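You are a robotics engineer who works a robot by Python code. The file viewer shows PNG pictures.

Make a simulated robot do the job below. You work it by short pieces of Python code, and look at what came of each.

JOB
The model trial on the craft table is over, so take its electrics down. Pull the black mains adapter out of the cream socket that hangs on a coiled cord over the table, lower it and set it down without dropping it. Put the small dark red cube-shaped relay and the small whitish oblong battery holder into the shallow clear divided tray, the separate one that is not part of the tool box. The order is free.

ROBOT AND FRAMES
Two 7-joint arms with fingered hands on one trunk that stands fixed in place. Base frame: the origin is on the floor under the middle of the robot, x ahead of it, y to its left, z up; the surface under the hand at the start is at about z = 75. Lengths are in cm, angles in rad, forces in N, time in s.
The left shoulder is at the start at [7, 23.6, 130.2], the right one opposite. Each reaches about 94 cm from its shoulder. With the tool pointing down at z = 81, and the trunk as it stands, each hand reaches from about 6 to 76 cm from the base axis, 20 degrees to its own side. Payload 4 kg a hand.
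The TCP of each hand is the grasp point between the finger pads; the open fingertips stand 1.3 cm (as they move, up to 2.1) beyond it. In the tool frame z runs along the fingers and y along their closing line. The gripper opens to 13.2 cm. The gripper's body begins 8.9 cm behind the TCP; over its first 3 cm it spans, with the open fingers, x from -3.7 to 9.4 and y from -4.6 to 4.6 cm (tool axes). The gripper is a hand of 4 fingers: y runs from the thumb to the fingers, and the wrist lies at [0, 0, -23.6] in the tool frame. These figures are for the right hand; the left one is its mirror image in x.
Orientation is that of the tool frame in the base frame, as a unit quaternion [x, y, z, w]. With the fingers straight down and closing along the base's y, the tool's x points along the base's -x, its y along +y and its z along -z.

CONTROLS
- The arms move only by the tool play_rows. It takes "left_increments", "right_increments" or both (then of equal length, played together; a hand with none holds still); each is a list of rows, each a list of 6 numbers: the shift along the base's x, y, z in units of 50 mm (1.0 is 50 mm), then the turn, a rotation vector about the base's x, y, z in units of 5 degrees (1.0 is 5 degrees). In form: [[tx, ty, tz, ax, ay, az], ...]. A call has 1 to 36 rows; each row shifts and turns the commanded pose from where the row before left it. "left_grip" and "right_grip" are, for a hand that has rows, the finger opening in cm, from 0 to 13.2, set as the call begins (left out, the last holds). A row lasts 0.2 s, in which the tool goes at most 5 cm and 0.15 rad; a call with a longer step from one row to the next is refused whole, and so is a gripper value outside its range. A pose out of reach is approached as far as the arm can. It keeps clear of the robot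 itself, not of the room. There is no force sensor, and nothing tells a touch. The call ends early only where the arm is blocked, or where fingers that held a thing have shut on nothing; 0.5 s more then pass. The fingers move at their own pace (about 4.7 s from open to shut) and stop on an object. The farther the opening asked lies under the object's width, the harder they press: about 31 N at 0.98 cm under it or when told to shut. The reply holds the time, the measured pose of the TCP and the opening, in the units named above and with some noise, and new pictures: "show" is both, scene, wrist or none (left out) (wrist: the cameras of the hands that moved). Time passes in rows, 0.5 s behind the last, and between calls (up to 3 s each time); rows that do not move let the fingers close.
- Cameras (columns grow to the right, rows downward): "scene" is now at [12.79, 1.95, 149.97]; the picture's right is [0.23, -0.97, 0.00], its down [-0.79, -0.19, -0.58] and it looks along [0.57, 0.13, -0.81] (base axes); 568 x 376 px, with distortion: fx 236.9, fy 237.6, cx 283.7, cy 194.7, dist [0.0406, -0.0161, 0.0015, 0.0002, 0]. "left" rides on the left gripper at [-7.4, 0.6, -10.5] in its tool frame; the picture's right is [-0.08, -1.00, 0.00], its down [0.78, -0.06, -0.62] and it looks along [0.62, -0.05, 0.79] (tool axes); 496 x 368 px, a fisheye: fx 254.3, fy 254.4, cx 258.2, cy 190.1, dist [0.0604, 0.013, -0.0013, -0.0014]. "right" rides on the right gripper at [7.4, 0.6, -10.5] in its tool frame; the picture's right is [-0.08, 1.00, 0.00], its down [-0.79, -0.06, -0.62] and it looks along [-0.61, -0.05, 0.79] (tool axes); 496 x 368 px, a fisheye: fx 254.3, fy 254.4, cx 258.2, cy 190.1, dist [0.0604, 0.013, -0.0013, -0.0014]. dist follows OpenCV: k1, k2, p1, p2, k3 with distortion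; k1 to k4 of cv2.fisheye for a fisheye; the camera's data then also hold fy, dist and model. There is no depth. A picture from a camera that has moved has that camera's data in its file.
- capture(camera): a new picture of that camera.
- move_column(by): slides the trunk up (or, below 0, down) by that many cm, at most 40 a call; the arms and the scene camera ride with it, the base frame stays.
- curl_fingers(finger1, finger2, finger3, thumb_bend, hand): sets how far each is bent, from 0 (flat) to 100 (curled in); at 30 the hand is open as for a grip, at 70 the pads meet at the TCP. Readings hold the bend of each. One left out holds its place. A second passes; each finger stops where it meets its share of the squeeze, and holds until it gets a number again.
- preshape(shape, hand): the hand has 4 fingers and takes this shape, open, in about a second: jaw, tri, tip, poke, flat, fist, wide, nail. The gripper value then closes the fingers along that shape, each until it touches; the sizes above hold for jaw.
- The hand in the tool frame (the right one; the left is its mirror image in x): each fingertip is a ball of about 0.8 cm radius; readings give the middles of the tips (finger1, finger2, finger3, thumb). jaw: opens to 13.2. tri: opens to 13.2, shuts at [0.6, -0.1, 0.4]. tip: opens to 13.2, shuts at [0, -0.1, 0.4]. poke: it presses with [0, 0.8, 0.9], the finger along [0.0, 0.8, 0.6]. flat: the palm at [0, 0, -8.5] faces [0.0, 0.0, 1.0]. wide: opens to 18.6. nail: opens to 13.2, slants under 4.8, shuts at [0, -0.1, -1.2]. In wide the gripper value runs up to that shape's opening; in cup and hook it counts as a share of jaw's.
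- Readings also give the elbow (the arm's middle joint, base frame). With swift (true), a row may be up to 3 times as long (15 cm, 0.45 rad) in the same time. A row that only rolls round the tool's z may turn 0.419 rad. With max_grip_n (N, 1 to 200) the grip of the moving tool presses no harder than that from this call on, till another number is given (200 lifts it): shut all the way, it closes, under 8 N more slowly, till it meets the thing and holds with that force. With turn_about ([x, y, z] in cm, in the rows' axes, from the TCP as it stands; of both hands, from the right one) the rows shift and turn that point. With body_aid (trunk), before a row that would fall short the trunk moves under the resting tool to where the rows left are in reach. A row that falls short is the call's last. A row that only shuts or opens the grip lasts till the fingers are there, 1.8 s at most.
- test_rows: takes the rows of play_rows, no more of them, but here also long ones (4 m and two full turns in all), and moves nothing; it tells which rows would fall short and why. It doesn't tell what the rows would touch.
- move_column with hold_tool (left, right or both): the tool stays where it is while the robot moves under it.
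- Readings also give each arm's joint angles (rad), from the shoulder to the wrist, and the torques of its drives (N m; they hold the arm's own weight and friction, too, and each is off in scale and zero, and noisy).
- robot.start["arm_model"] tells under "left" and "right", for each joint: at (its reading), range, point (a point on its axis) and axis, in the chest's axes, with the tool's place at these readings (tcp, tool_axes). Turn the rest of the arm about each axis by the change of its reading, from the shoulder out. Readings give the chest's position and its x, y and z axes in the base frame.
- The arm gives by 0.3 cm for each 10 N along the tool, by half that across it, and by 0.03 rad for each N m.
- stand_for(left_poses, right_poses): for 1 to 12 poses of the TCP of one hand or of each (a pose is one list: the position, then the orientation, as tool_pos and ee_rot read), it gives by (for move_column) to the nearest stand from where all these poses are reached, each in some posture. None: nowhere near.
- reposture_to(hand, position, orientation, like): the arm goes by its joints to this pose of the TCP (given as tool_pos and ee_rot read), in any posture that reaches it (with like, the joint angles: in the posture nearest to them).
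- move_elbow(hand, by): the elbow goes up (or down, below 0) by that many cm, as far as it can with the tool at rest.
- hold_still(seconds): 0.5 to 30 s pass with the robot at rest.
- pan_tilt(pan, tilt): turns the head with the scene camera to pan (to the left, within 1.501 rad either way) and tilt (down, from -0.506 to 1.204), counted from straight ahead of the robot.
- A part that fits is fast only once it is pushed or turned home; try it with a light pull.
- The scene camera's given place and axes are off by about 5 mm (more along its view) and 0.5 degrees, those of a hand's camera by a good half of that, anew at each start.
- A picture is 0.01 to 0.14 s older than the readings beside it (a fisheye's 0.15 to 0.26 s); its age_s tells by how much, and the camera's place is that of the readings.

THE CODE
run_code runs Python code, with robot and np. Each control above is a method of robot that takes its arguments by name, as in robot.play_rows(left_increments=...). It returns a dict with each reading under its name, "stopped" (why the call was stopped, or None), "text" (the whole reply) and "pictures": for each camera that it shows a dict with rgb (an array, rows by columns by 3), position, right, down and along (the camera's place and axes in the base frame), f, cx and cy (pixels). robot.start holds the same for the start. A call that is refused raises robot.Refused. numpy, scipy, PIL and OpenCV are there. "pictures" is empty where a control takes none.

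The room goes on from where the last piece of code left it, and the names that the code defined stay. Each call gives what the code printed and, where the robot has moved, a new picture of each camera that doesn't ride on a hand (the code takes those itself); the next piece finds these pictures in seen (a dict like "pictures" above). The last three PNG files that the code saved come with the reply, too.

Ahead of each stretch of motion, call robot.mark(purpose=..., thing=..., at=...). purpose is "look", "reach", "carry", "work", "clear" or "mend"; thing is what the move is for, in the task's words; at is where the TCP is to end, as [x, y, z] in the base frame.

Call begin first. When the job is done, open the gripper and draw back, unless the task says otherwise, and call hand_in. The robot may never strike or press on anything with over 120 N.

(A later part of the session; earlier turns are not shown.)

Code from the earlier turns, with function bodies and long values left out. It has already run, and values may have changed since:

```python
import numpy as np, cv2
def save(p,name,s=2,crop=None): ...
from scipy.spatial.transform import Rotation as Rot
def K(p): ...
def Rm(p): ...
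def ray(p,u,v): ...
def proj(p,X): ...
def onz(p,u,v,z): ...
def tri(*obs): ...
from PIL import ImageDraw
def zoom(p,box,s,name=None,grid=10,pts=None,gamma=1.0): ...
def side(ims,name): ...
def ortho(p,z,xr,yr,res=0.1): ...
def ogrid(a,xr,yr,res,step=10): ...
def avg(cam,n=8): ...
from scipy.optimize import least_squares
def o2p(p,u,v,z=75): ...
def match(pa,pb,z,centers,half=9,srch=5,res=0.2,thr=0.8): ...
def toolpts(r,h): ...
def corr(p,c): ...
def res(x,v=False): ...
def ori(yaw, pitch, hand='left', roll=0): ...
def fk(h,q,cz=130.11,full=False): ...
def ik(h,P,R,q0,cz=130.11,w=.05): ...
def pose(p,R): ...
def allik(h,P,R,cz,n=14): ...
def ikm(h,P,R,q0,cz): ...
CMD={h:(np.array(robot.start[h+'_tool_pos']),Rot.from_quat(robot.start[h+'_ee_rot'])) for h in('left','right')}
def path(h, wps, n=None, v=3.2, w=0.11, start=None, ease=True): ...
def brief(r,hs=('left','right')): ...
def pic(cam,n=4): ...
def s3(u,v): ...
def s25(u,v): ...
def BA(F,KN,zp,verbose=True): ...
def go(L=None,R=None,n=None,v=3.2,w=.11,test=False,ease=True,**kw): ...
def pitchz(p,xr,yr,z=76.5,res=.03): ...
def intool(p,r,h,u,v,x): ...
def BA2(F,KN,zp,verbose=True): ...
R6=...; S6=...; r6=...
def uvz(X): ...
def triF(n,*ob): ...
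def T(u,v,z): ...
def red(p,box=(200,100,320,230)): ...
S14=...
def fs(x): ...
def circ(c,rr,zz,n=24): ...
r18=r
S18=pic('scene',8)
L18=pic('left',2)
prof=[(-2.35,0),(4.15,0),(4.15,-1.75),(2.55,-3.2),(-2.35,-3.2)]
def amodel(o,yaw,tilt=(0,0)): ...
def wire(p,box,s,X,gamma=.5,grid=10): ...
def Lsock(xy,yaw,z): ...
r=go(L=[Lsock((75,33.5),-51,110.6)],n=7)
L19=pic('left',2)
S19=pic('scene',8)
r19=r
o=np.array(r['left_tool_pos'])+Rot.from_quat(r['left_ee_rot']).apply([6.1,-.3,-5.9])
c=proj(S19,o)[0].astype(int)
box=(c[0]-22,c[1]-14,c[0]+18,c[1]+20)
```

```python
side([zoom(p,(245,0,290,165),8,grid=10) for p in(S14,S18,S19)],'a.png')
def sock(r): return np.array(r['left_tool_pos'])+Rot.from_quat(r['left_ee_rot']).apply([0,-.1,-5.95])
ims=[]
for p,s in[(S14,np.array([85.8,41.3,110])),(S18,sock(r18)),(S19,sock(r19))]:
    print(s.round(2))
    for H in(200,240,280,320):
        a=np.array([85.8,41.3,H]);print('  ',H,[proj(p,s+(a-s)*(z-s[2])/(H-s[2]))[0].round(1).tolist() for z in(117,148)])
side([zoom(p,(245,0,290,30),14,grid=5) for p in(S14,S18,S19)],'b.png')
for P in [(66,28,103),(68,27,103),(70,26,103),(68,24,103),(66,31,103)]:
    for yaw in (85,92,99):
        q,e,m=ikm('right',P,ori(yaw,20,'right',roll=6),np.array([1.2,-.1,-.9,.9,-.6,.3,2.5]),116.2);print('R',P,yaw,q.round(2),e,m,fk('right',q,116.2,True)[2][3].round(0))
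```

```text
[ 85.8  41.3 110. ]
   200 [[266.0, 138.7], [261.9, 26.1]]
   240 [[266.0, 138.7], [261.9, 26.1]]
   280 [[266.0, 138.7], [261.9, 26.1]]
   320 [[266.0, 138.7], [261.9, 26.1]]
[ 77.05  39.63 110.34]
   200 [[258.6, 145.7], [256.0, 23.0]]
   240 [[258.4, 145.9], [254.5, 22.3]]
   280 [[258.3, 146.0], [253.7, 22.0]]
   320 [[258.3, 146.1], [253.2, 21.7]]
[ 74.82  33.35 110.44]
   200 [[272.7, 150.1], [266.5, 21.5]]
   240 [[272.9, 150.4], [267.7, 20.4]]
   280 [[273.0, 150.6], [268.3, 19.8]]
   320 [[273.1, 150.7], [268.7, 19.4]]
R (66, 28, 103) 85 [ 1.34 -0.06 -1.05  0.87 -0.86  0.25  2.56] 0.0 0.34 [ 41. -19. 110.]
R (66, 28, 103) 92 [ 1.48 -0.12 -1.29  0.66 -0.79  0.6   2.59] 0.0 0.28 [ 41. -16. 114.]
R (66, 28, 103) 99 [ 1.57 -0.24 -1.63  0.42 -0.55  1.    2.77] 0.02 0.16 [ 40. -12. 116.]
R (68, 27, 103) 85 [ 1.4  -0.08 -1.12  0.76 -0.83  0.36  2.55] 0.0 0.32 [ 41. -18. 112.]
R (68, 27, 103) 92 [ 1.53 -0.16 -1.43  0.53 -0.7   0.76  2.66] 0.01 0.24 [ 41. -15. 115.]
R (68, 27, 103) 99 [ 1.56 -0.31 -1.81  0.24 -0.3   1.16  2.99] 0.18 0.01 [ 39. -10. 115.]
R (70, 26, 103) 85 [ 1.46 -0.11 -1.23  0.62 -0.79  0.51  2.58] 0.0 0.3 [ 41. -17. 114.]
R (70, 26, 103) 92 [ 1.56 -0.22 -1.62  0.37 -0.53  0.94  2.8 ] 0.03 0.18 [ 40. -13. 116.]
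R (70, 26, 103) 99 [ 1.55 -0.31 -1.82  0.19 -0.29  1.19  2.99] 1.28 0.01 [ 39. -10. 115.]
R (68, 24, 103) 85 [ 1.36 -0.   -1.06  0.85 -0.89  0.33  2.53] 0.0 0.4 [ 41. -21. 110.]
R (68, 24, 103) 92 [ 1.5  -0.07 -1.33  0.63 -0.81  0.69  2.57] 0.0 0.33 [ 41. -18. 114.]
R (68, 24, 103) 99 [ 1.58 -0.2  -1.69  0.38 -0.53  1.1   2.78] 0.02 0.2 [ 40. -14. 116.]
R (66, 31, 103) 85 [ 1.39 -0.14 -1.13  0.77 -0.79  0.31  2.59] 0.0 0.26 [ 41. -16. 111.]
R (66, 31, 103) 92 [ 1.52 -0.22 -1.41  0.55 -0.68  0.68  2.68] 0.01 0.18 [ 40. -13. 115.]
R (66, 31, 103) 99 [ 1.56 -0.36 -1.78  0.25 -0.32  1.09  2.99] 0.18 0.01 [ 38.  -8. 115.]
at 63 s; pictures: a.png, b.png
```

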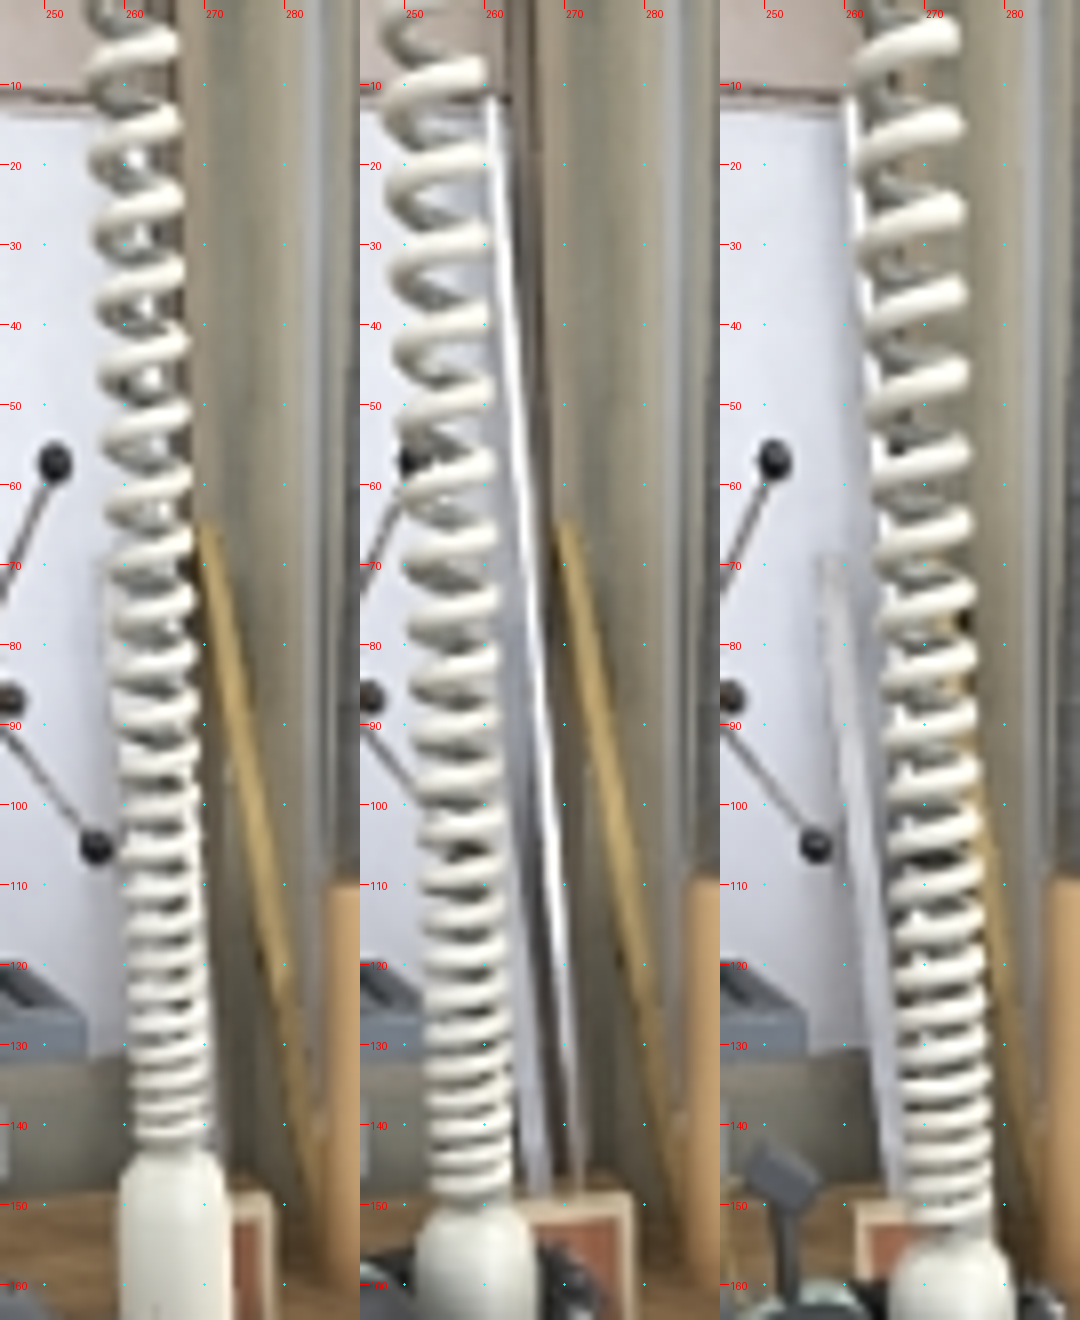

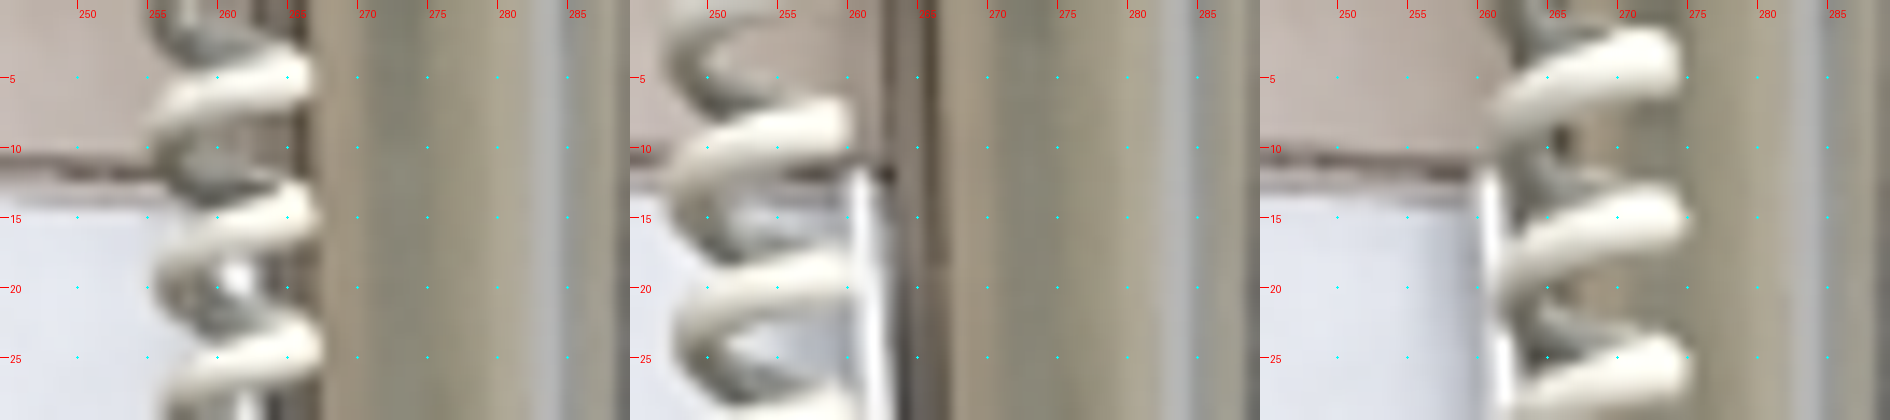

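```python
ANC=np.array([85.8,41.3,275.]);LEN=275-110.25
def tiltR(xy):
    d=np.r_[ANC[:2]-np.array(xy),0];d[2]=np.sqrt(LEN**2-d[0]**2-d[1]**2);d/=LEN
    ax=np.cross([0,0,1],d);s=np.linalg.norm(ax);return (Rot.from_rotvec(ax/s*np.arcsin(s)) if s>1e-9 else Rot.identity()),ANC-LEN*d,d
def Lhold(xy,yaw=-48.6):
    Tt,c,d=tiltR(xy);R=Tt*ori(yaw,0);return (c+R.apply([0,.1,5.95]),R)
MX=(67.2,27.5);Tt,cM,dM=tiltR(MX);oM=cM-6.15*dM;print(cM,oM,dM)
Ra=Tt*ori(95,16,'right');za=Ra.as_matrix()[:,2];Pa=oM-1.45*dM-.4*za;print(Pa,za)
print(ikm('right',Pa,Ra,np.array([1.4,-.1,-1.2,.7,-.7,.6,2.6]),116.2),ikm('left',*Lhold(MX),np.array(r19['left_joint angles']),116.2))
SET=((72,22,77),ori(55,28,'right',roll=-5))
a=dict(left_increments=path('left',[Lhold(MX)],11)+[[0]*6]*25,right_increments=path('right',[(Pa-10*za,Ra)],11)+path('right',[(Pa,Ra)],6,start=(Pa-10*za,Ra))+path('right',[(Pa-4*dM,Ra)],4,start=(Pa,Ra))+path('right',[SET],15,start=(Pa-4*dM,Ra)))
t=robot.test_rows(**a)['text'];print(t)
```

```text
[ 67.2         27.5        111.88604444] [ 66.50567527  26.98485584 105.79711681] [0.11289833 0.08376328 0.99006953]
[ 66.38953764  26.49078411 104.49897743] [-0.11891238  0.93153746 -0.34365362]
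(array([ 1.57706847, -0.17241572, -1.50796856,  0.50152467, -0.7003953 ,
        0.8989295 ,  2.68969092]), 0.01, 0.23) (array([ 1.97336667,  1.11754865, -2.28210911,  1.66643233,  0.39607017,
        0.33591521, -2.85733143]), 0.0, 0.14)
every row is in reach
left fingertips at the last pose, as now bent (base frame): [[67.9, 24.0, 114.4], [71.3, 23.6, 111.7], [67.1, 23.7, 109.9], [70.5, 25.6, 111.7]]
right fingertips at the last pose, as now bent (base frame): [[80.3, 16.5, 80.6], [78.4, 18.2, 77.6], [79.4, 14.5, 76.5], [65.7, 26.2, 76.4]]
at 63 s; pictures: scene
```

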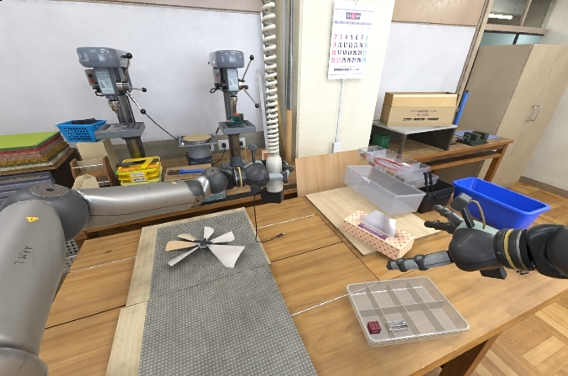

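```python
robot.mark(purpose='reach',thing='black mains adapter',at=[float(x) for x in Pa])
r=go(L=[Lhold(MX)],R=[(Pa-10*za,Ra)],n=12,right_grip=7.5)
L20=pic('left',2);S20=pic('scene',8);R20=pic('right',8);r20=r
save(R20,'r.png',2.5)
c=proj(S20,oM)[0].astype(int);box=(c[0]-25,c[1]-18,c[0]+20,c[1]+24)
c=proj(R20,oM)[0].astype(int);box2=(c[0]-50,c[1]-45,c[0]+50,c[1]+60)
AX=amodel(oM,99.5,Tt.as_rotvec()[:2])
side([wire(S20,box,18,AX),wire(R20,box2,8,AX)],'a.png')
zoom(S20,(220,120,420,290),6,'s.png',grid=20)
```

```text
left err [-0.04  0.16 -0.  ] [ 0.005 -0.003 -0.007]
right err [-0.01 -0.09  0.06] [-0.    -0.002 -0.   ]
t 67.2 stopped None chest [0.44, 0.18, 116.3]
left [71.17, 23.26, 111.8] [0.251, 0.666, -0.334, 0.618] gap 2.74 bend [94.0, 74.0, 93.0, 81.0] 
  tips [[-2.29, -2.42, -3.06], [0.01, 0.42, -0.32], [2.32, -2.32, -2.9], [0.02, 1.11, -2.39]] 
  q [1.939, 1.148, -2.21, 1.689, 0.344, 0.344, -2.896] tau [18.34, -5.88, 10.44, -0.36, 1.86, 0.31, 1.24] elbow [23.01, 54.11, 120.19]
right [67.57, 17.09, 108.0] [0.58, 0.58, 0.351, -0.453] gap 7.57 bend [0.0, 47.0, 0.0, 47.0] 
  tips [[2.35, 10.23, -1.37], [0.06, 4.49, 0.5], [-2.27, 10.24, -1.33], [0.02, -4.82, 0.35]] 
  q [1.593, 0.094, -1.372, 0.756, -0.888, 0.846, 2.595] tau [25.42, 0.63, 7.17, -0.02, 1.38, 0.78, -0.13] elbow [41.64, -23.63, 117.35]
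at 67 s; pictures: scene, r.png, a.png, s.png
```

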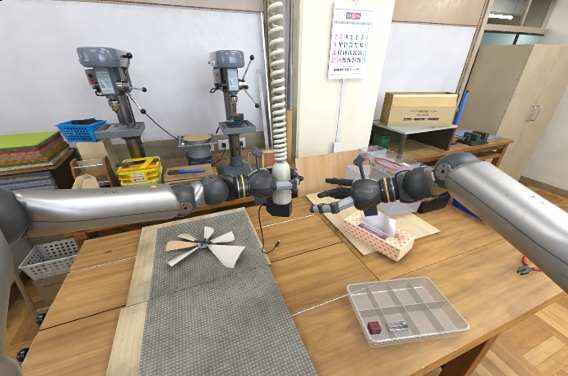

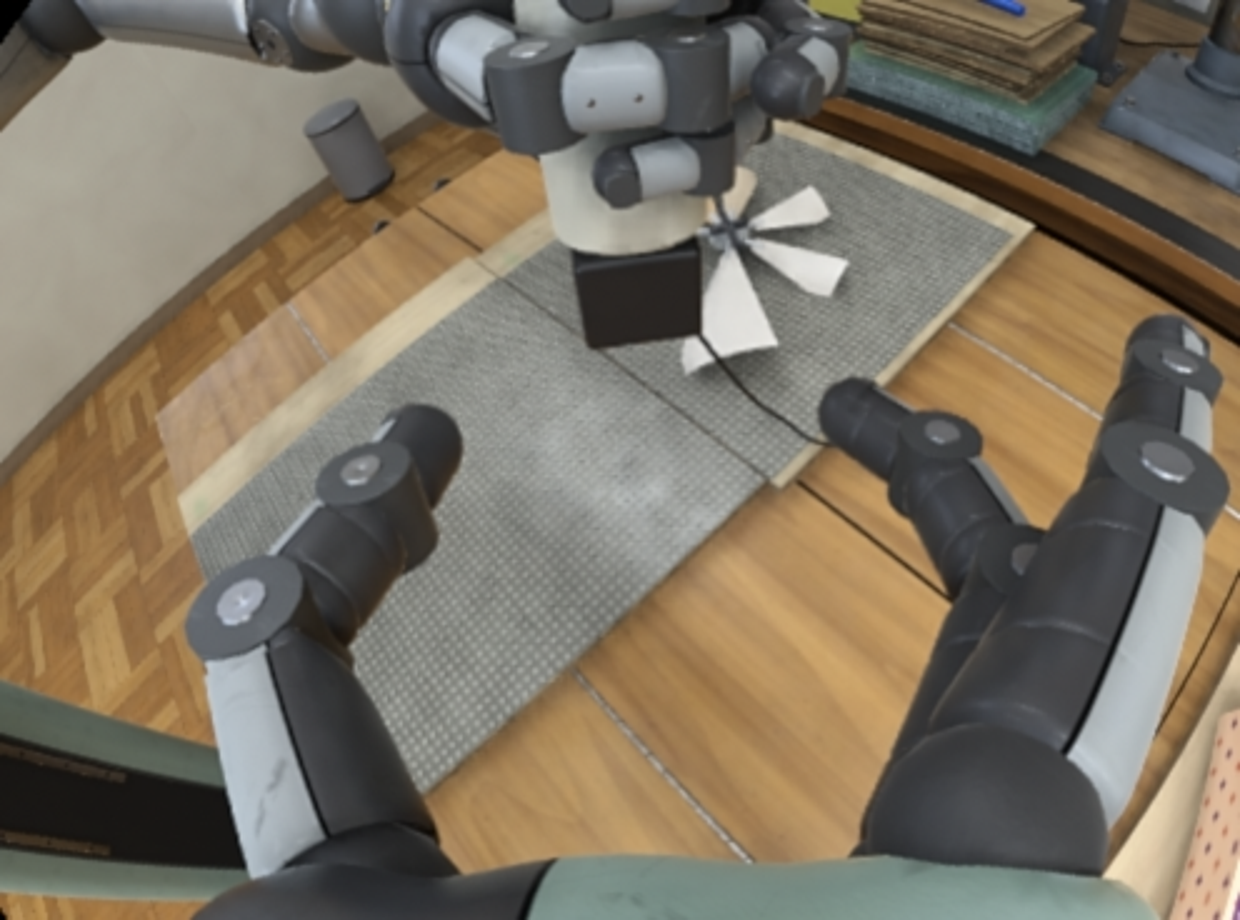

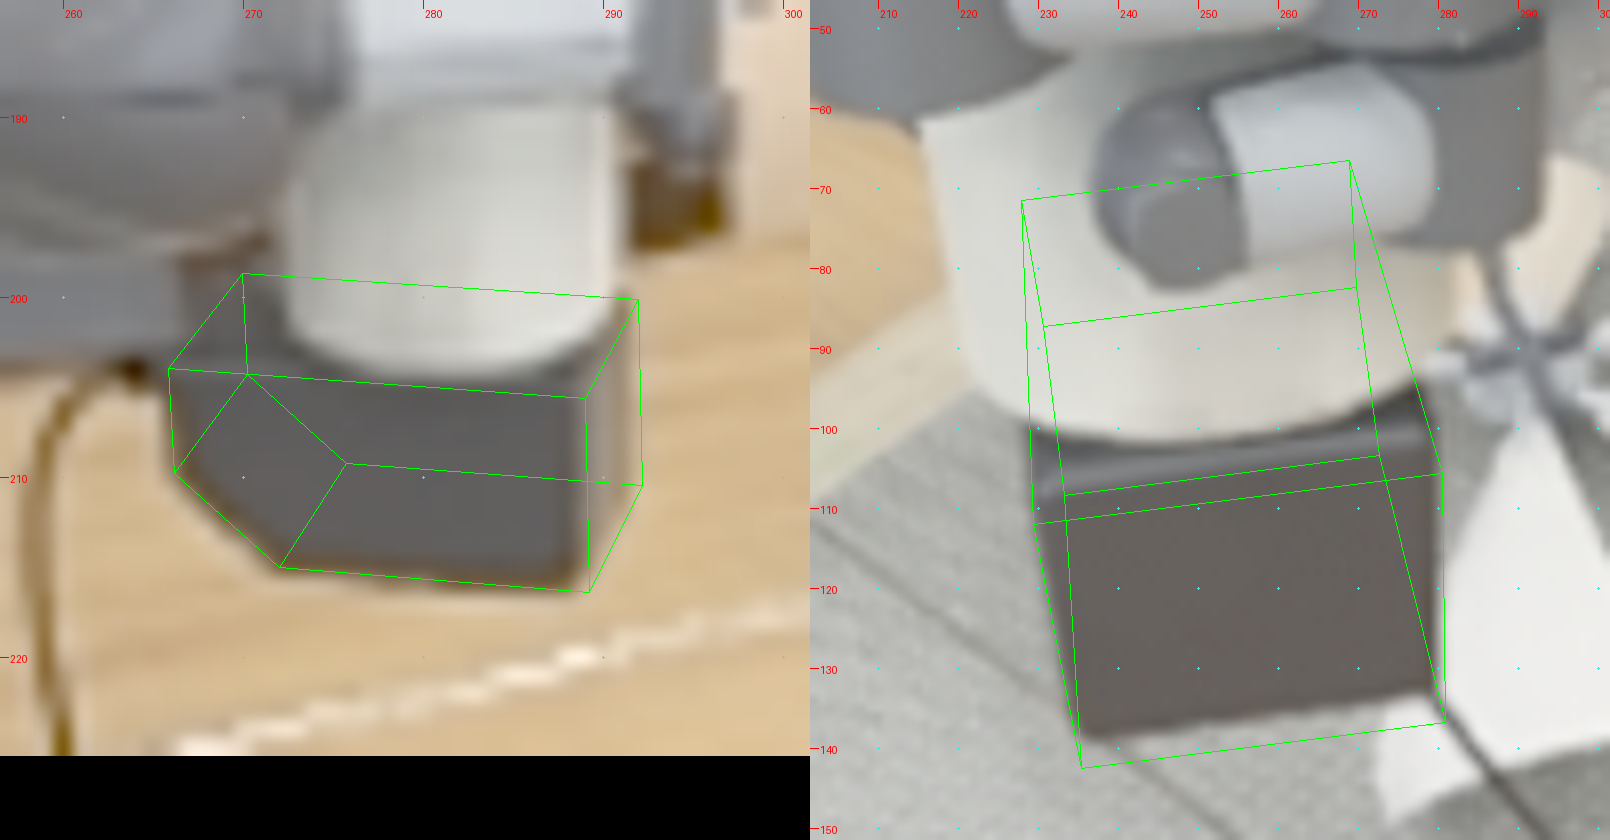

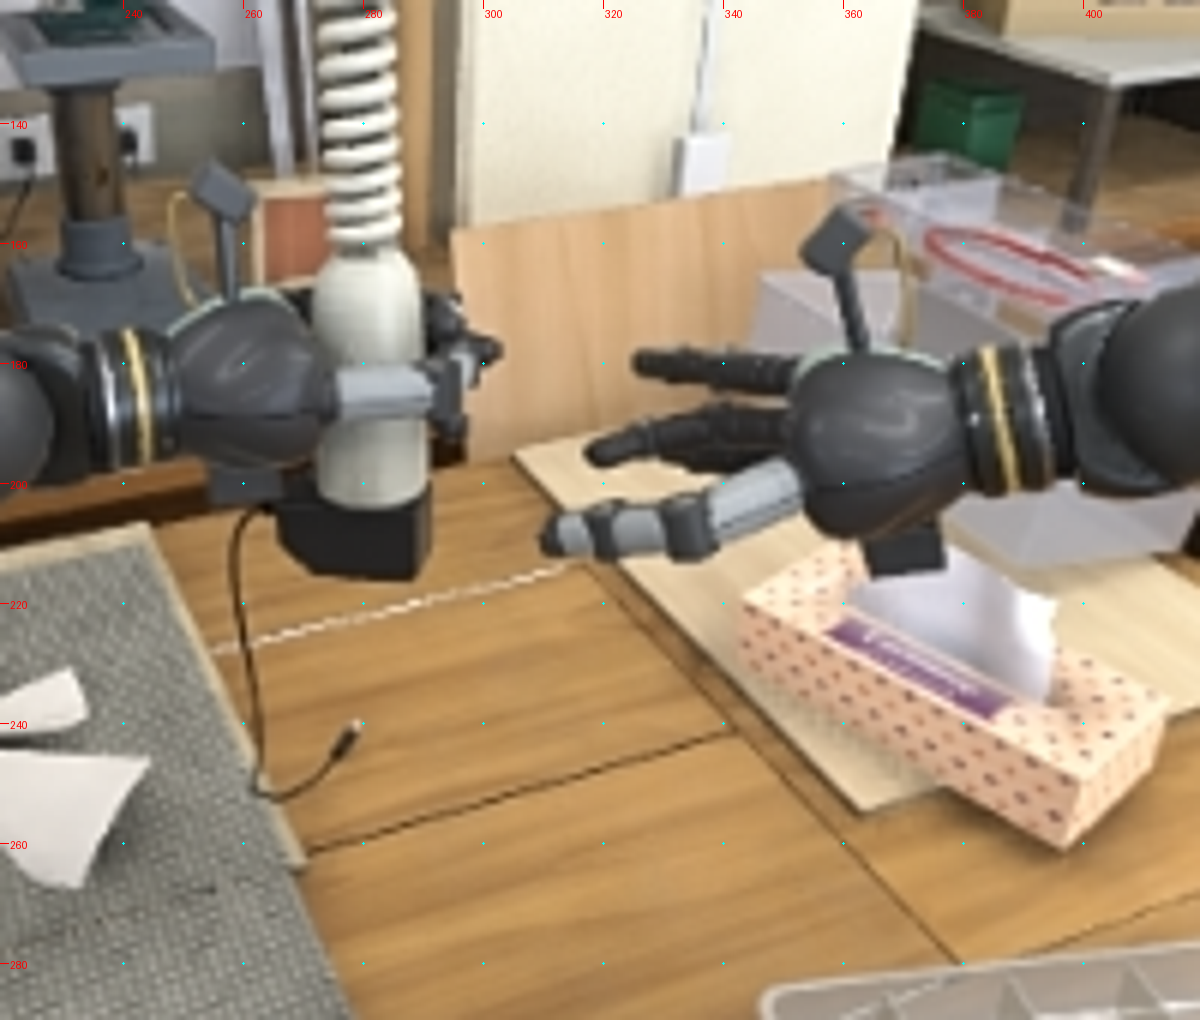

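```python
oM2=oM+[-.06,.25,.1];Pa=oM2-1.4*dM-.4*za
r=go(L=[(CMD['left'][0],CMD['left'][1]*Rot.from_euler('z',1.5,degrees=True))],R=[(Pa,Ra)],n=8,right_grip=5.8)
S21=pic('scene',8);R21=pic('right',8);r21=r
AX=amodel(oM2,99.5,Tt.as_rotvec()[:2])
wire(R21,(80,0,440,300),4,AX,grid=20,gamma=.7).save('r.png')
side([zoom(S21,(245,145,350,235),9,gamma=.7),wire(S21,box,18,AX)],'s.png')
```

```text
left err [ 0.05 -0.1  -0.04] [-0.007  0.008 -0.   ]
right err [ 0.01 -0.3   0.27] [-0.001 -0.002 -0.002]
t 70.0 stopped None chest [0.53, 0.24, 116.23]
left [71.26, 23.0, 111.76] [0.252, 0.665, -0.329, 0.621] gap 2.84 bend [93.0, 74.0, 93.0, 85.0] 
  tips [[-2.29, -2.42, -3.06], [0.09, 0.54, -0.24], [2.32, -2.32, -2.9], [-0.04, 1.11, -2.43]] 
  q [1.969, 1.134, -2.257, 1.691, 0.37, 0.328, -2.892] tau [17.74, -7.0, 10.42, -1.41, 2.04, 0.29, 0.71] elbow [23.48, 53.93, 121.07]
right [66.35, 26.44, 104.92] [0.58, 0.579, 0.351, -0.452] gap 5.78 bend [1.0, 53.0, 1.0, 53.0] 
  tips [[2.33, 10.22, -1.17], [0.01, 3.72, 0.57], [-2.37, 10.21, -1.22], [0.02, -3.88, 0.38]] 
  q [1.566, -0.126, -1.431, 0.592, -0.759, 0.819, 2.651] tau [25.24, 0.21, 6.14, -0.2, 1.37, 0.85, -0.17] elbow [41.15, -16.15, 116.39]
at 70 s; pictures: scene, r.png, s.png
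```

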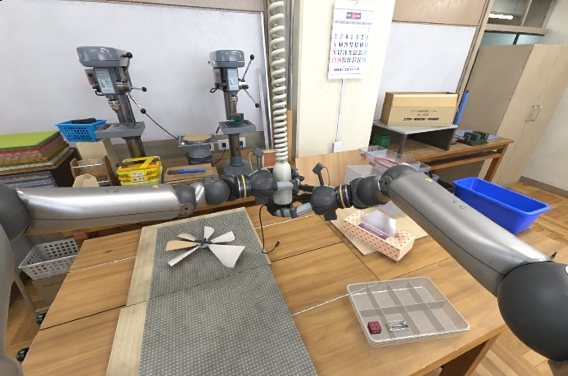

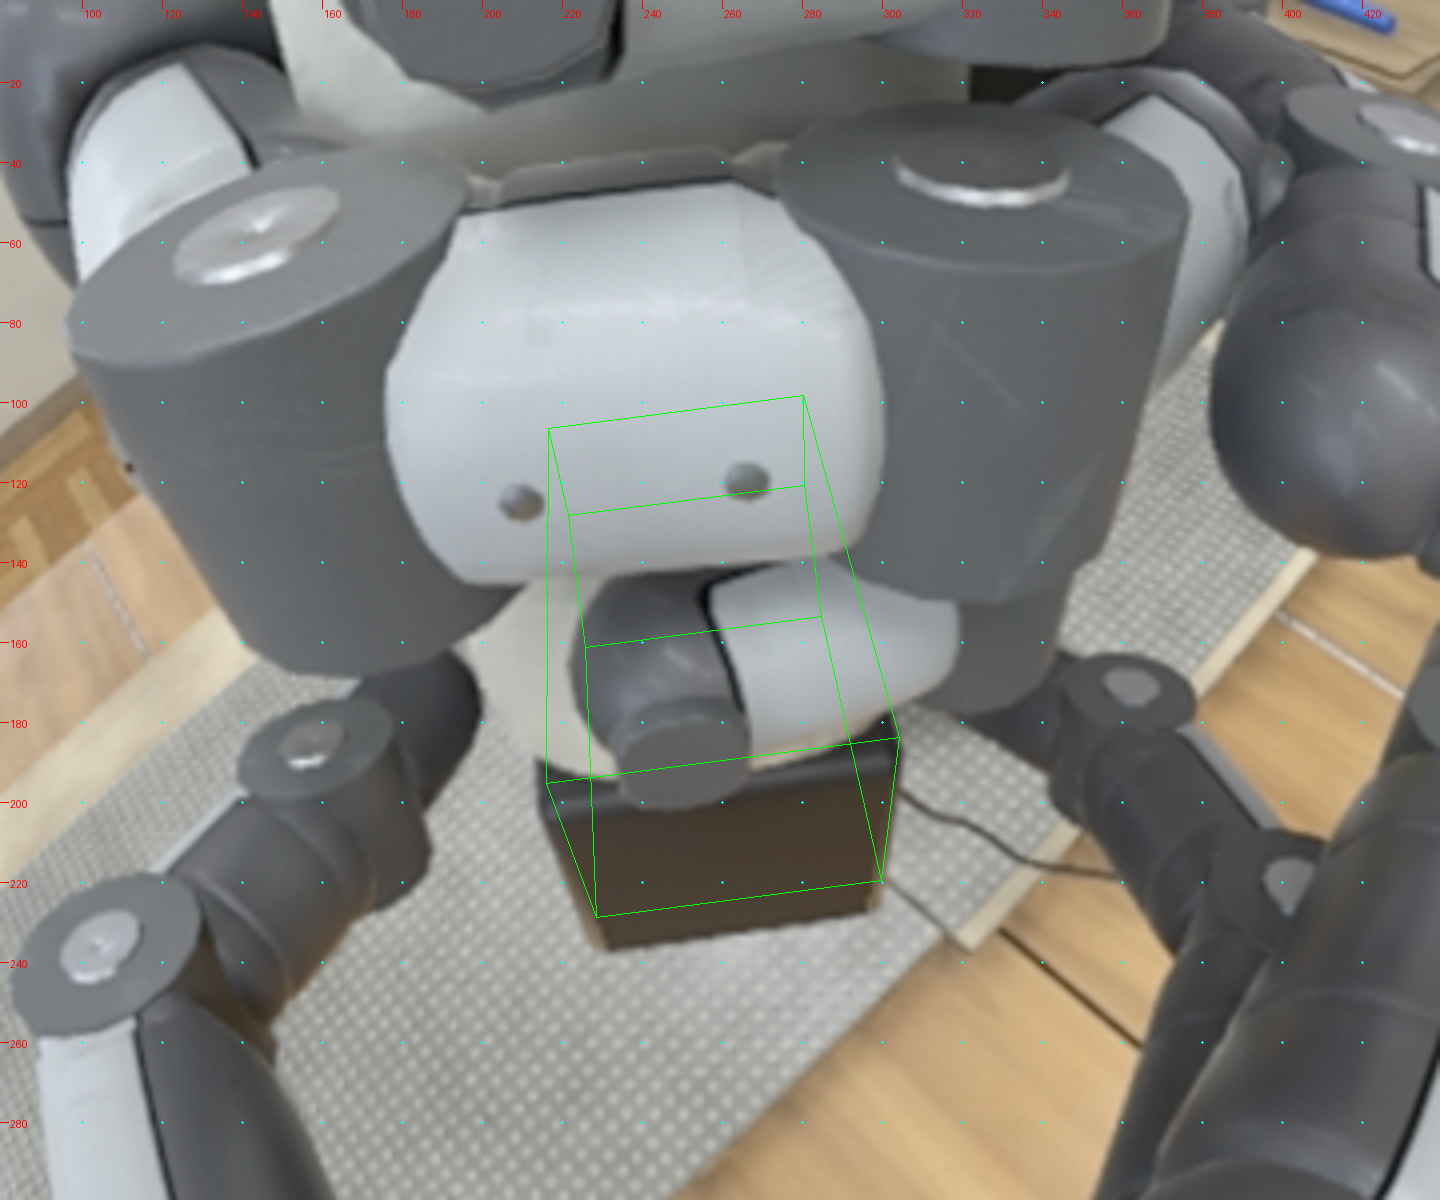

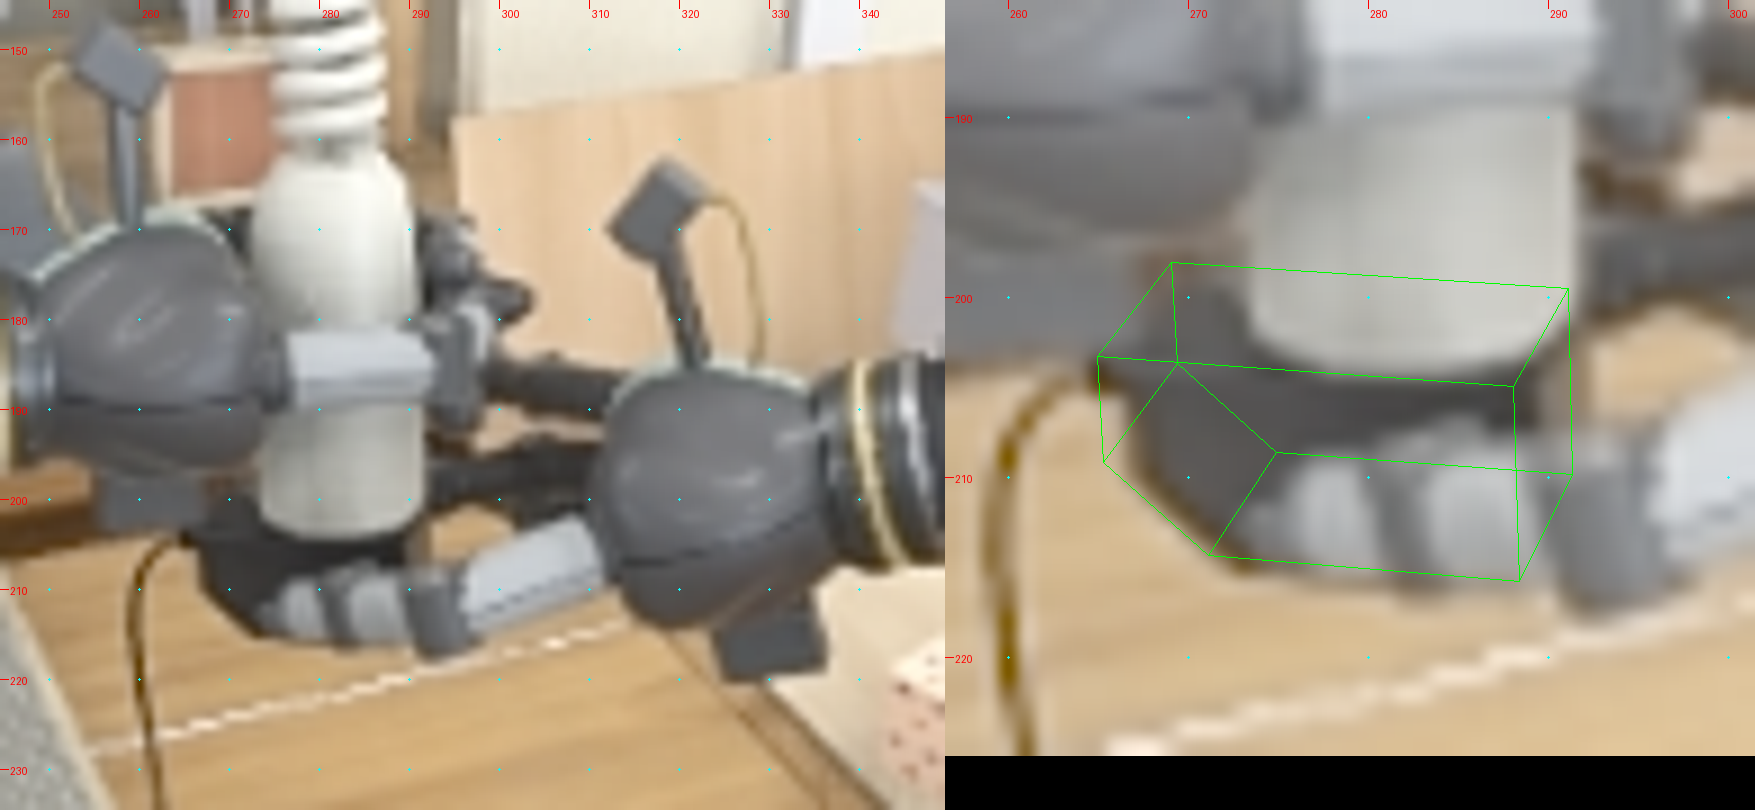

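```python
def fa(x):
    X=amodel(x[:3],x[3],Tt.as_rotvec()[:2])
    e=(proj(R21,X[[0,5,4,9]])-np.array([(213.5,203),(305,191),(230.5,237.3),(299,227.3)])).ravel()
    e2=(proj(S21,X[[3,2]])-np.array([(273,215),(267,209.8)])).ravel()
    return np.r_[e/1.5,e2/.7]
s=least_squares(fa,np.r_[oM2,99.5]);print(s.x.round(2),s.fun.round(1))
oA=s.x[:3];RA=Tt*Rot.from_euler('z',s.x[3],degrees=True)
print(RA.inv().apply(toolpts(r21,'right')-oA).round(2))
```

```text
[ 66.42  26.8  105.92 100.27] [ 0.8  0.9 -0.1  0.4 -1.7 -0.5  0.8 -0.6 -0.6 -0.3 -0.4 -0.3]
[[ -1.72 -10.12   1.55]
 [ -0.08  -3.75  -1.17]
 [ -3.06  -9.99  -2.95]
 [  0.46   3.83  -1.12]]
at 70 s; pictures: none, as the robot has not moved
```

```python
r=robot.play_rows(right_increments=[[0]*6],right_grip=1.5,max_grip_n=200);brief(r);r22=r
S22=pic('scene',4);R22=pic('right',2)
print(RA.inv().apply(toolpts(r22,'right')-oA).round(2))
side([zoom(S22,(245,145,350,235),8,gamma=.7),zoom(R22,(130,100,390,280),4,grid=20,gamma=.7)],'s.png')
```

```text
t 71.5 stopped None chest [0.53, 0.27, 116.23]
left [71.25, 23.02, 111.76] [0.252, 0.665, -0.329, 0.621] gap 2.72 bend [93.0, 74.0, 93.0, 82.0] 
  tips [[-2.29, -2.42, -3.06], [-0.04, 0.36, -0.24], [2.32, -2.32, -2.9], [0.0, 1.13, -2.46]] 
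  q [1.969, 1.134, -2.257, 1.691, 0.37, 0.326, -2.892] tau [17.92, -5.98, 9.98, -1.05, 1.83, 0.05, 0.67] elbow [23.48, 53.93, 121.07]
right [66.15, 26.57, 104.74] [0.579, 0.58, 0.351, -0.453] gap 3.5 bend [13.0, 59.0, 13.0, 61.0] 
  tips [[2.27, 9.25, -0.24], [0.01, 2.67, 0.48], [-2.26, 9.21, -0.33], [0.03, -2.35, 0.32]] 
  q [1.567, -0.127, -1.435, 0.588, -0.759, 0.822, 2.651] tau [25.2, 1.44, 6.55, -0.05, 1.39, 0.81, -0.19] elbow [40.98, -16.3, 116.35]
[[-0.55 -9.08  1.05]
 [ 0.12 -2.54 -1.33]
 [-1.88 -8.93 -3.28]
 [ 0.42  2.47 -1.28]]
at 72 s; pictures: scene, s.png
```

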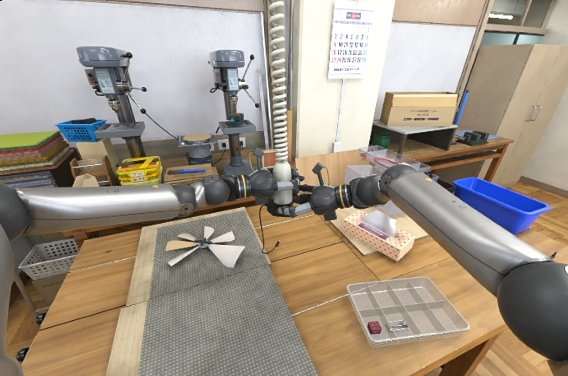

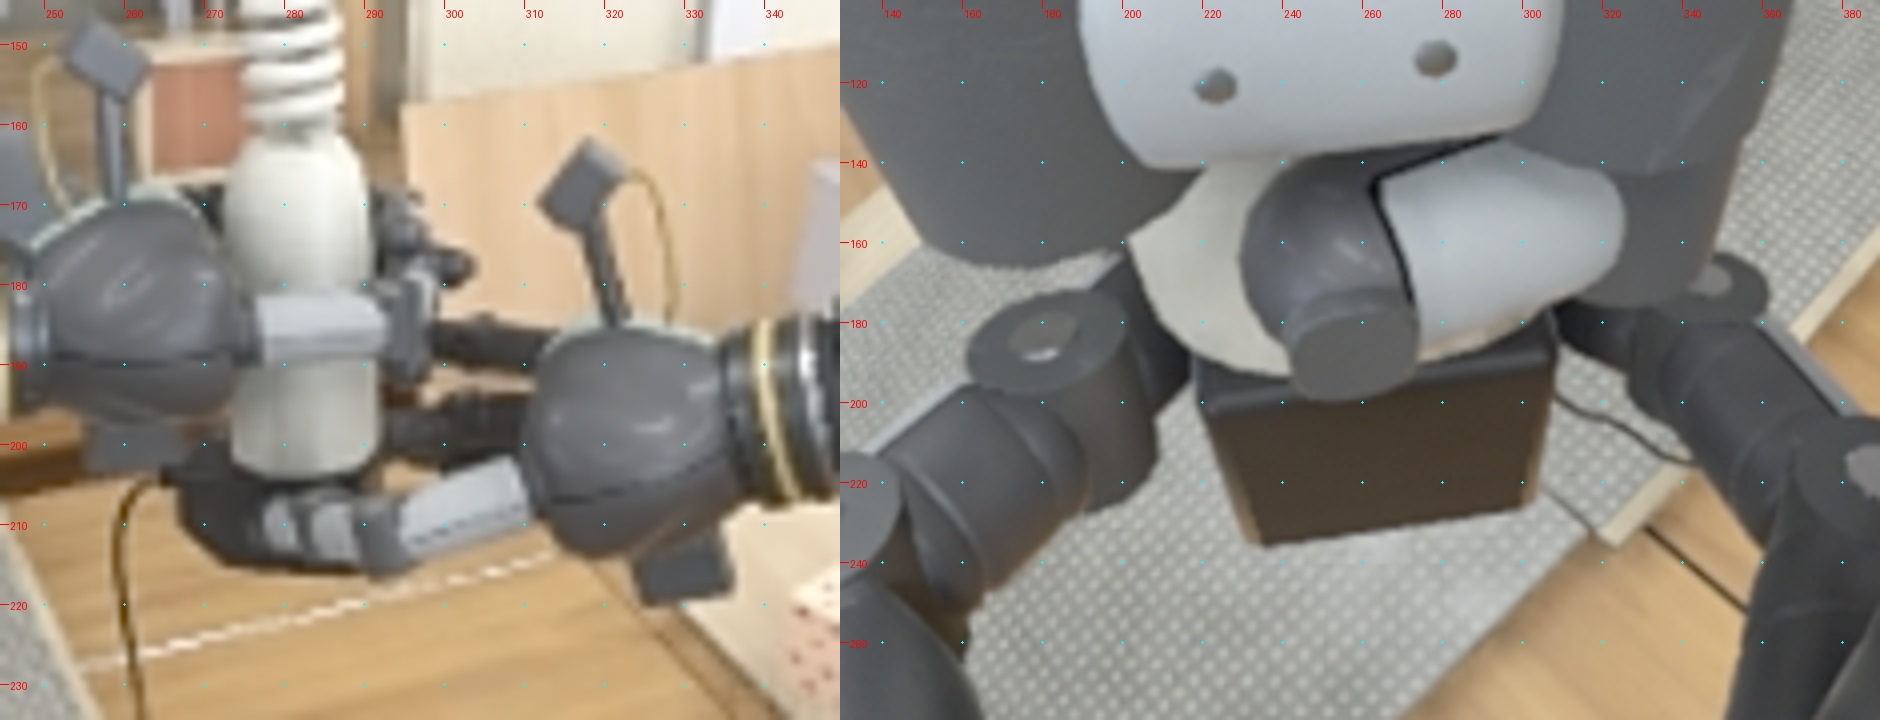

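```python
robot.mark(purpose='work',thing='black mains adapter',at=[float(x) for x in Pa-4.5*dM])
r=go(R=[(Pa-1.5*dM,Ra)],n=4);brief(r,['left']);r23=r
S23=pic('scene',2);R23=pic('right',1)
side([zoom(S23,(245,145,350,235),8,gamma=.7),zoom(R23,(130,100,390,280),4,grid=20,gamma=.7)],'s.png')
```

```text
right err [-0.14 -0.03  0.18] [-0.003 -0.    -0.002]
t 72.8 stopped None chest [0.52, 0.27, 116.23]
right [66.03, 26.59, 103.34] [0.581, 0.579, 0.35, -0.452] gap 3.48 bend [25.0, 59.0, 25.0, 60.0] 
  tips [[2.24, 7.84, 0.39], [0.01, 2.67, 0.48], [-2.33, 7.91, 0.39], [0.03, -2.35, 0.32]] 
  q [1.541, -0.12, -1.431, 0.6, -0.756, 0.806, 2.634] tau [25.33, 0.77, 6.81, 0.13, 1.51, 0.81, -0.15] elbow [41.11, -16.36, 115.69]
t 72.8 stopped None chest [0.52, 0.27, 116.23]
left [71.25, 23.05, 111.81] [0.253, 0.665, -0.328, 0.622] gap 2.71 bend [93.0, 74.0, 93.0, 81.0] 
  tips [[-2.29, -2.42, -3.06], [-0.04, 0.36, -0.24], [2.32, -2.32, -2.9], [0.0, 1.13, -2.46]] 
  q [1.97, 1.134, -2.257, 1.691, 0.368, 0.328, -2.892] tau [17.87, -5.82, 9.64, -0.62, 1.67, 0.32, 0.72] elbow [23.48, 53.93, 121.07]
at 73 s; pictures: scene, s.png
```

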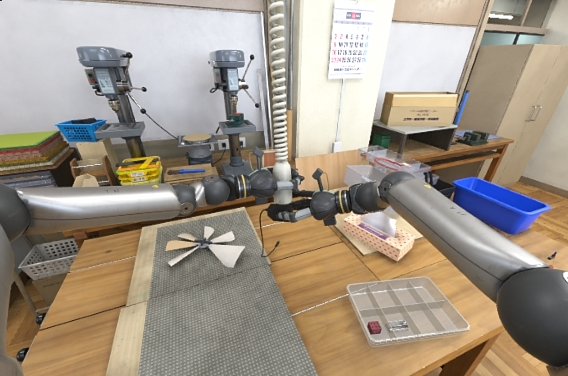

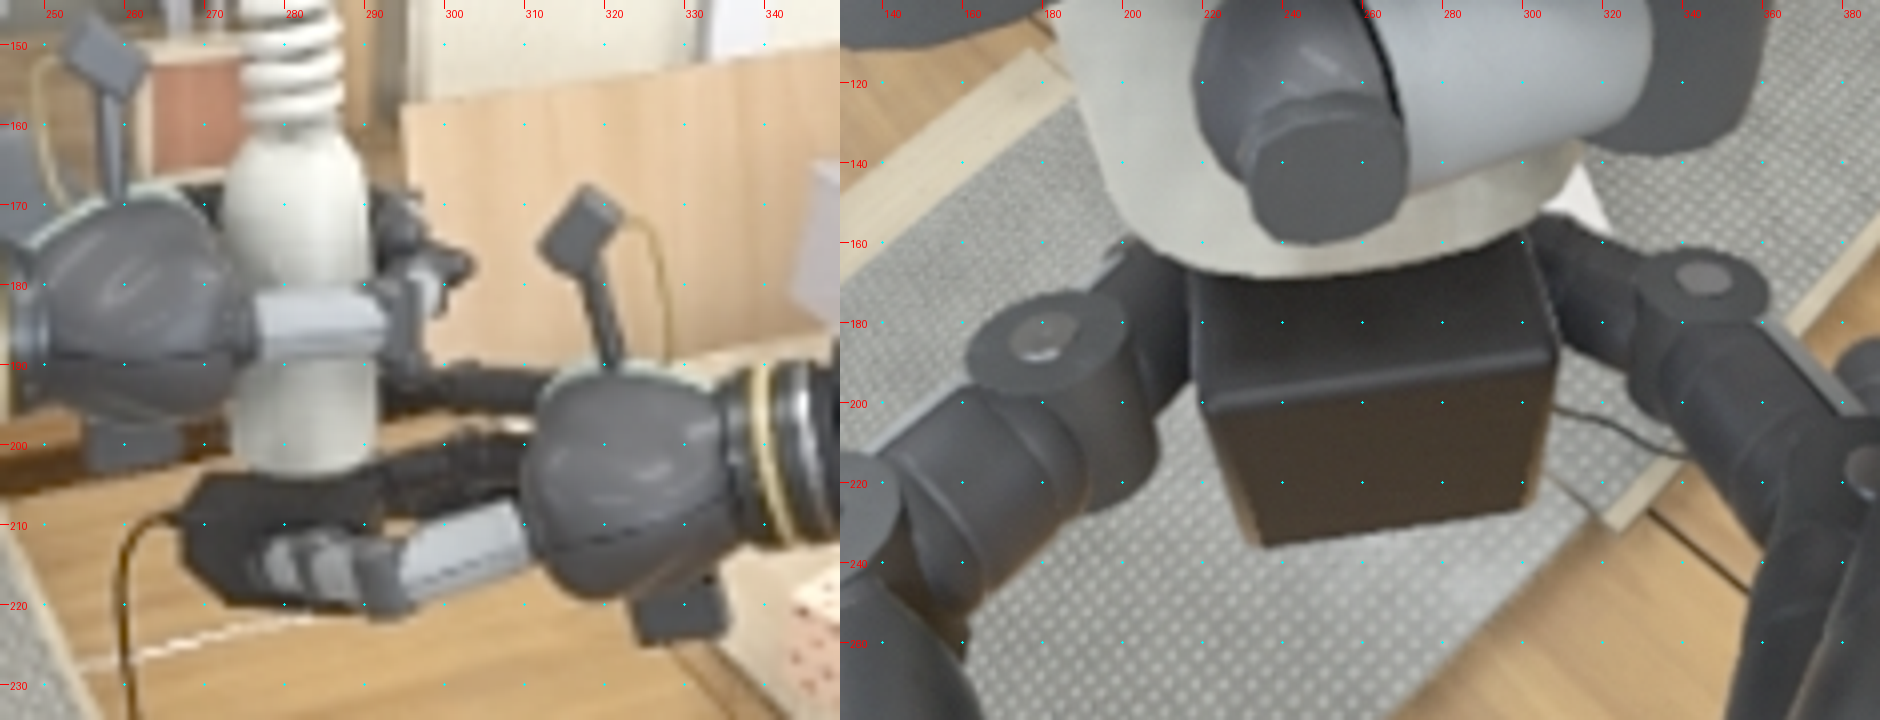

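```python
def intool_y(p,r,h,u,v,y):
    o,d=ray(p,u,v);R=Rot.from_quat(r[h+'_ee_rot']);o=R.inv().apply(o-np.array(r[h+'_tool_pos']));d=R.inv().apply(d);return (o+d*(y-o[1])/d[1]).round(2)
for y in(0,-1.5,-3):print(y,[intool_y(S22,r22,'right',*uv,y) for uv in[(324.8,220),(336,218.5),(319,214)]])
# bump triangulated on the left hand
bl=tri((R6,254.5,58),(S6,372.5,138));print(bl,Rot.from_quat(r6['left_ee_rot']).inv().apply(bl[0]-r6['left_tool_pos']).round(1))
Rr=Rot.from_quat(r22['right_ee_rot']);AT=Rr.inv().apply(amodel(oA,s.x[3],Tt.as_rotvec()[:2])-r22['right_tool_pos']);print(AT.round(2))
for pit in(20,24,28,32):
    for roll in(0,-5,-8):
        R=ori(58,pit,'right',roll=roll);za_=R.apply(AT)[:,2];lo=za_.min()
        print(pit,roll,'adapter corners',(za_[[3,4,8,9]]-lo).round(2),'tcp h',round(-lo,2),'f3',round(R.apply([-2.33,7.9,.4])[2]-.85-lo,2),'f3 flat',round(R.apply([-2.33,10.2,-1.2])[2]-.85-lo,2),'bump',round(R.apply([-5.7,-2,-11])[2]-lo,2),'thumb',round(R.apply([-1.1,-4.5,-1.5])[2]-lo,2))
```

```text
0 [array([ -5.8 ,   0.  , -10.37]), array([ -5.8 ,   0.  , -13.37]), array([-3.86,  0.  , -9.28])]
-1.5 [array([ -5.11,  -1.5 , -10.79]), array([ -5.11,  -1.5 , -13.72]), array([-3.22, -1.5 , -9.73])]
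-3 [array([ -4.42,  -3.  , -11.21]), array([ -4.42,  -3.  , -14.06]), array([ -2.58,  -3.  , -10.18])]
(array([ 65.74, -10.47,  93.56]), [0.52, 0.52]) [  5.   -0.  -10.4]
[[ 0.52 -1.56 -2.64]
 [ 2.3  -2.15  3.58]
 [ 0.62 -2.15  4.06]
 [-1.22 -2.01  2.93]
 [-2.56 -1.57 -1.76]
 [ 0.6   2.29 -2.3 ]
 [ 2.39  1.69  3.92]
 [ 0.7   1.69  4.4 ]
 [-1.13  1.83  3.27]
 [-2.47  2.28 -1.42]]
20 0 adapter corners [0.03 0.38 0.   0.34] tcp h 2.18 f3 -1.0 f3 flat -0.45 bump 0.59 thumb 1.66
20 -5 adapter corners [0.   0.38 0.28 0.66] tcp h 2.31 f3 -0.22 f3 flat 0.52 bump 0.57 thumb 1.42
20 -8 adapter corners [0.   0.41 0.47 0.88] tcp h 2.4 f3 0.28 f3 flat 1.12 bump 0.59 thumb 1.3
24 0 adapter corners [0.06 0.74 0.   0.68] tcp h 2.36 f3 -0.78 f3 flat -0.13 bump 1.63 thumb 1.97
24 -5 adapter corners [0.   0.72 0.25 0.97] tcp h 2.46 f3 -0.04 f3 flat 0.79 bump 1.59 thumb 1.71
24 -8 adapter corners [0.   0.75 0.43 1.18] tcp h 2.55 f3 0.43 f3 flat 1.38 bump 1.61 thumb 1.59
28 0 adapter corners [0.08 1.1  0.   1.02] tcp h 2.53 f3 -0.56 f3 flat 0.19 bump 2.66 thumb 2.27
28 -5 adapter corners [0.   1.05 0.21 1.27] tcp h 2.6 f3 0.12 f3 flat 1.05 bump 2.6 thumb 1.99
28 -8 adapter corners [0.   1.08 0.39 1.47] tcp h 2.69 f3 0.58 f3 flat 1.62 bump 2.62 thumb 1.88
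32 0 adapter corners [0.11 1.45 0.   1.35] tcp h 2.69 f3 -0.35 f3 flat 0.5 bump 3.69 thumb 2.55
32 -5 adapter corners [0.   1.38 0.18 1.56] tcp h 2.73 f3 0.28 f3 flat 1.3 bump 3.59 thumb 2.26
32 -8 adapter corners [0.   1.41 0.35 1.76] tcp h 2.81 f3 0.73 f3 flat 1.84 bump 3.62 thumb 2.15
at 73 s; pictures: none, as the robot has not moved
```

```python
RS=ori(58,22,'right',roll=-7)
r=go(R=[(Pa-3.8*dM,Ra)],n=4);r24=r
R24=pic('right',1);S24=pic('scene',1)
cc=np.corrcoef(R24['rgb'][185:240,205:320].ravel(),R23['rgb'][185:240,205:320].ravel())[0,1];print(cc)
side([zoom(S24,(245,145,350,245),7,gamma=.7),zoom(R24,(130,60,390,280),3,grid=20,gamma=.7)],'a.png')
if r['stopped'] is None and 3.2<r['right_finger_gap']<3.8 and cc>.7:
    robot.mark(purpose='carry',thing='black mains adapter',at=[72,22,77.4])
    r=go(R=[((67,23.5,97.5),ori(90,20,'right',roll=5)),((71.5,22,84),ori(62,22,'right',roll=-6)),((72,22,79.3),RS)],v=2.0,w=.08)
    if r:
        r25=r;R25=pic('right',1);S25=pic('scene',2);save(R25,'r.png',2.5)
        zoom(S25,(200,150,440,340),5,'s.png',grid=20)
```

```text
right err [-0.17 -0.21  0.21] [-0.003 -0.    -0.002]
t 74.1 stopped None chest [0.52, 0.27, 116.23]
right [65.74, 26.22, 101.1] [0.581, 0.579, 0.35, -0.452] gap 3.48 bend [25.0, 59.0, 25.0, 60.0] 
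  tips [[2.24, 7.84, 0.39], [0.01, 2.67, 0.48], [-2.33, 7.91, 0.39], [0.03, -2.35, 0.32]] 
  q [1.499, -0.11, -1.428, 0.618, -0.749, 0.785, 2.604] tau [25.81, -0.47, 6.46, 0.08, 1.52, 0.98, -0.11] elbow [41.14, -16.62, 114.2]
0.9728518496313745
right err [-0.09 -0.03  0.14] [-0.002 -0.005  0.001]
t 78.0 stopped None chest [0.5, 0.25, 116.25]
right [71.91, 21.97, 79.44] [0.698, 0.447, 0.506, -0.239] gap 3.48 bend [25.0, 59.0, 25.0, 60.0] 
  tips [[2.24, 7.84, 0.39], [0.01, 2.67, 0.48], [-2.33, 7.91, 0.39], [0.03, -2.35, 0.32]] 
  q [1.014, 0.058, -1.365, 0.955, -0.222, -0.007, 2.429] tau [22.84, -3.52, 7.82, 3.9, 1.82, 0.72, -0.13] elbow [36.78, -22.42, 98.52]
at 78 s; pictures: scene, a.png, r.png, s.png
```

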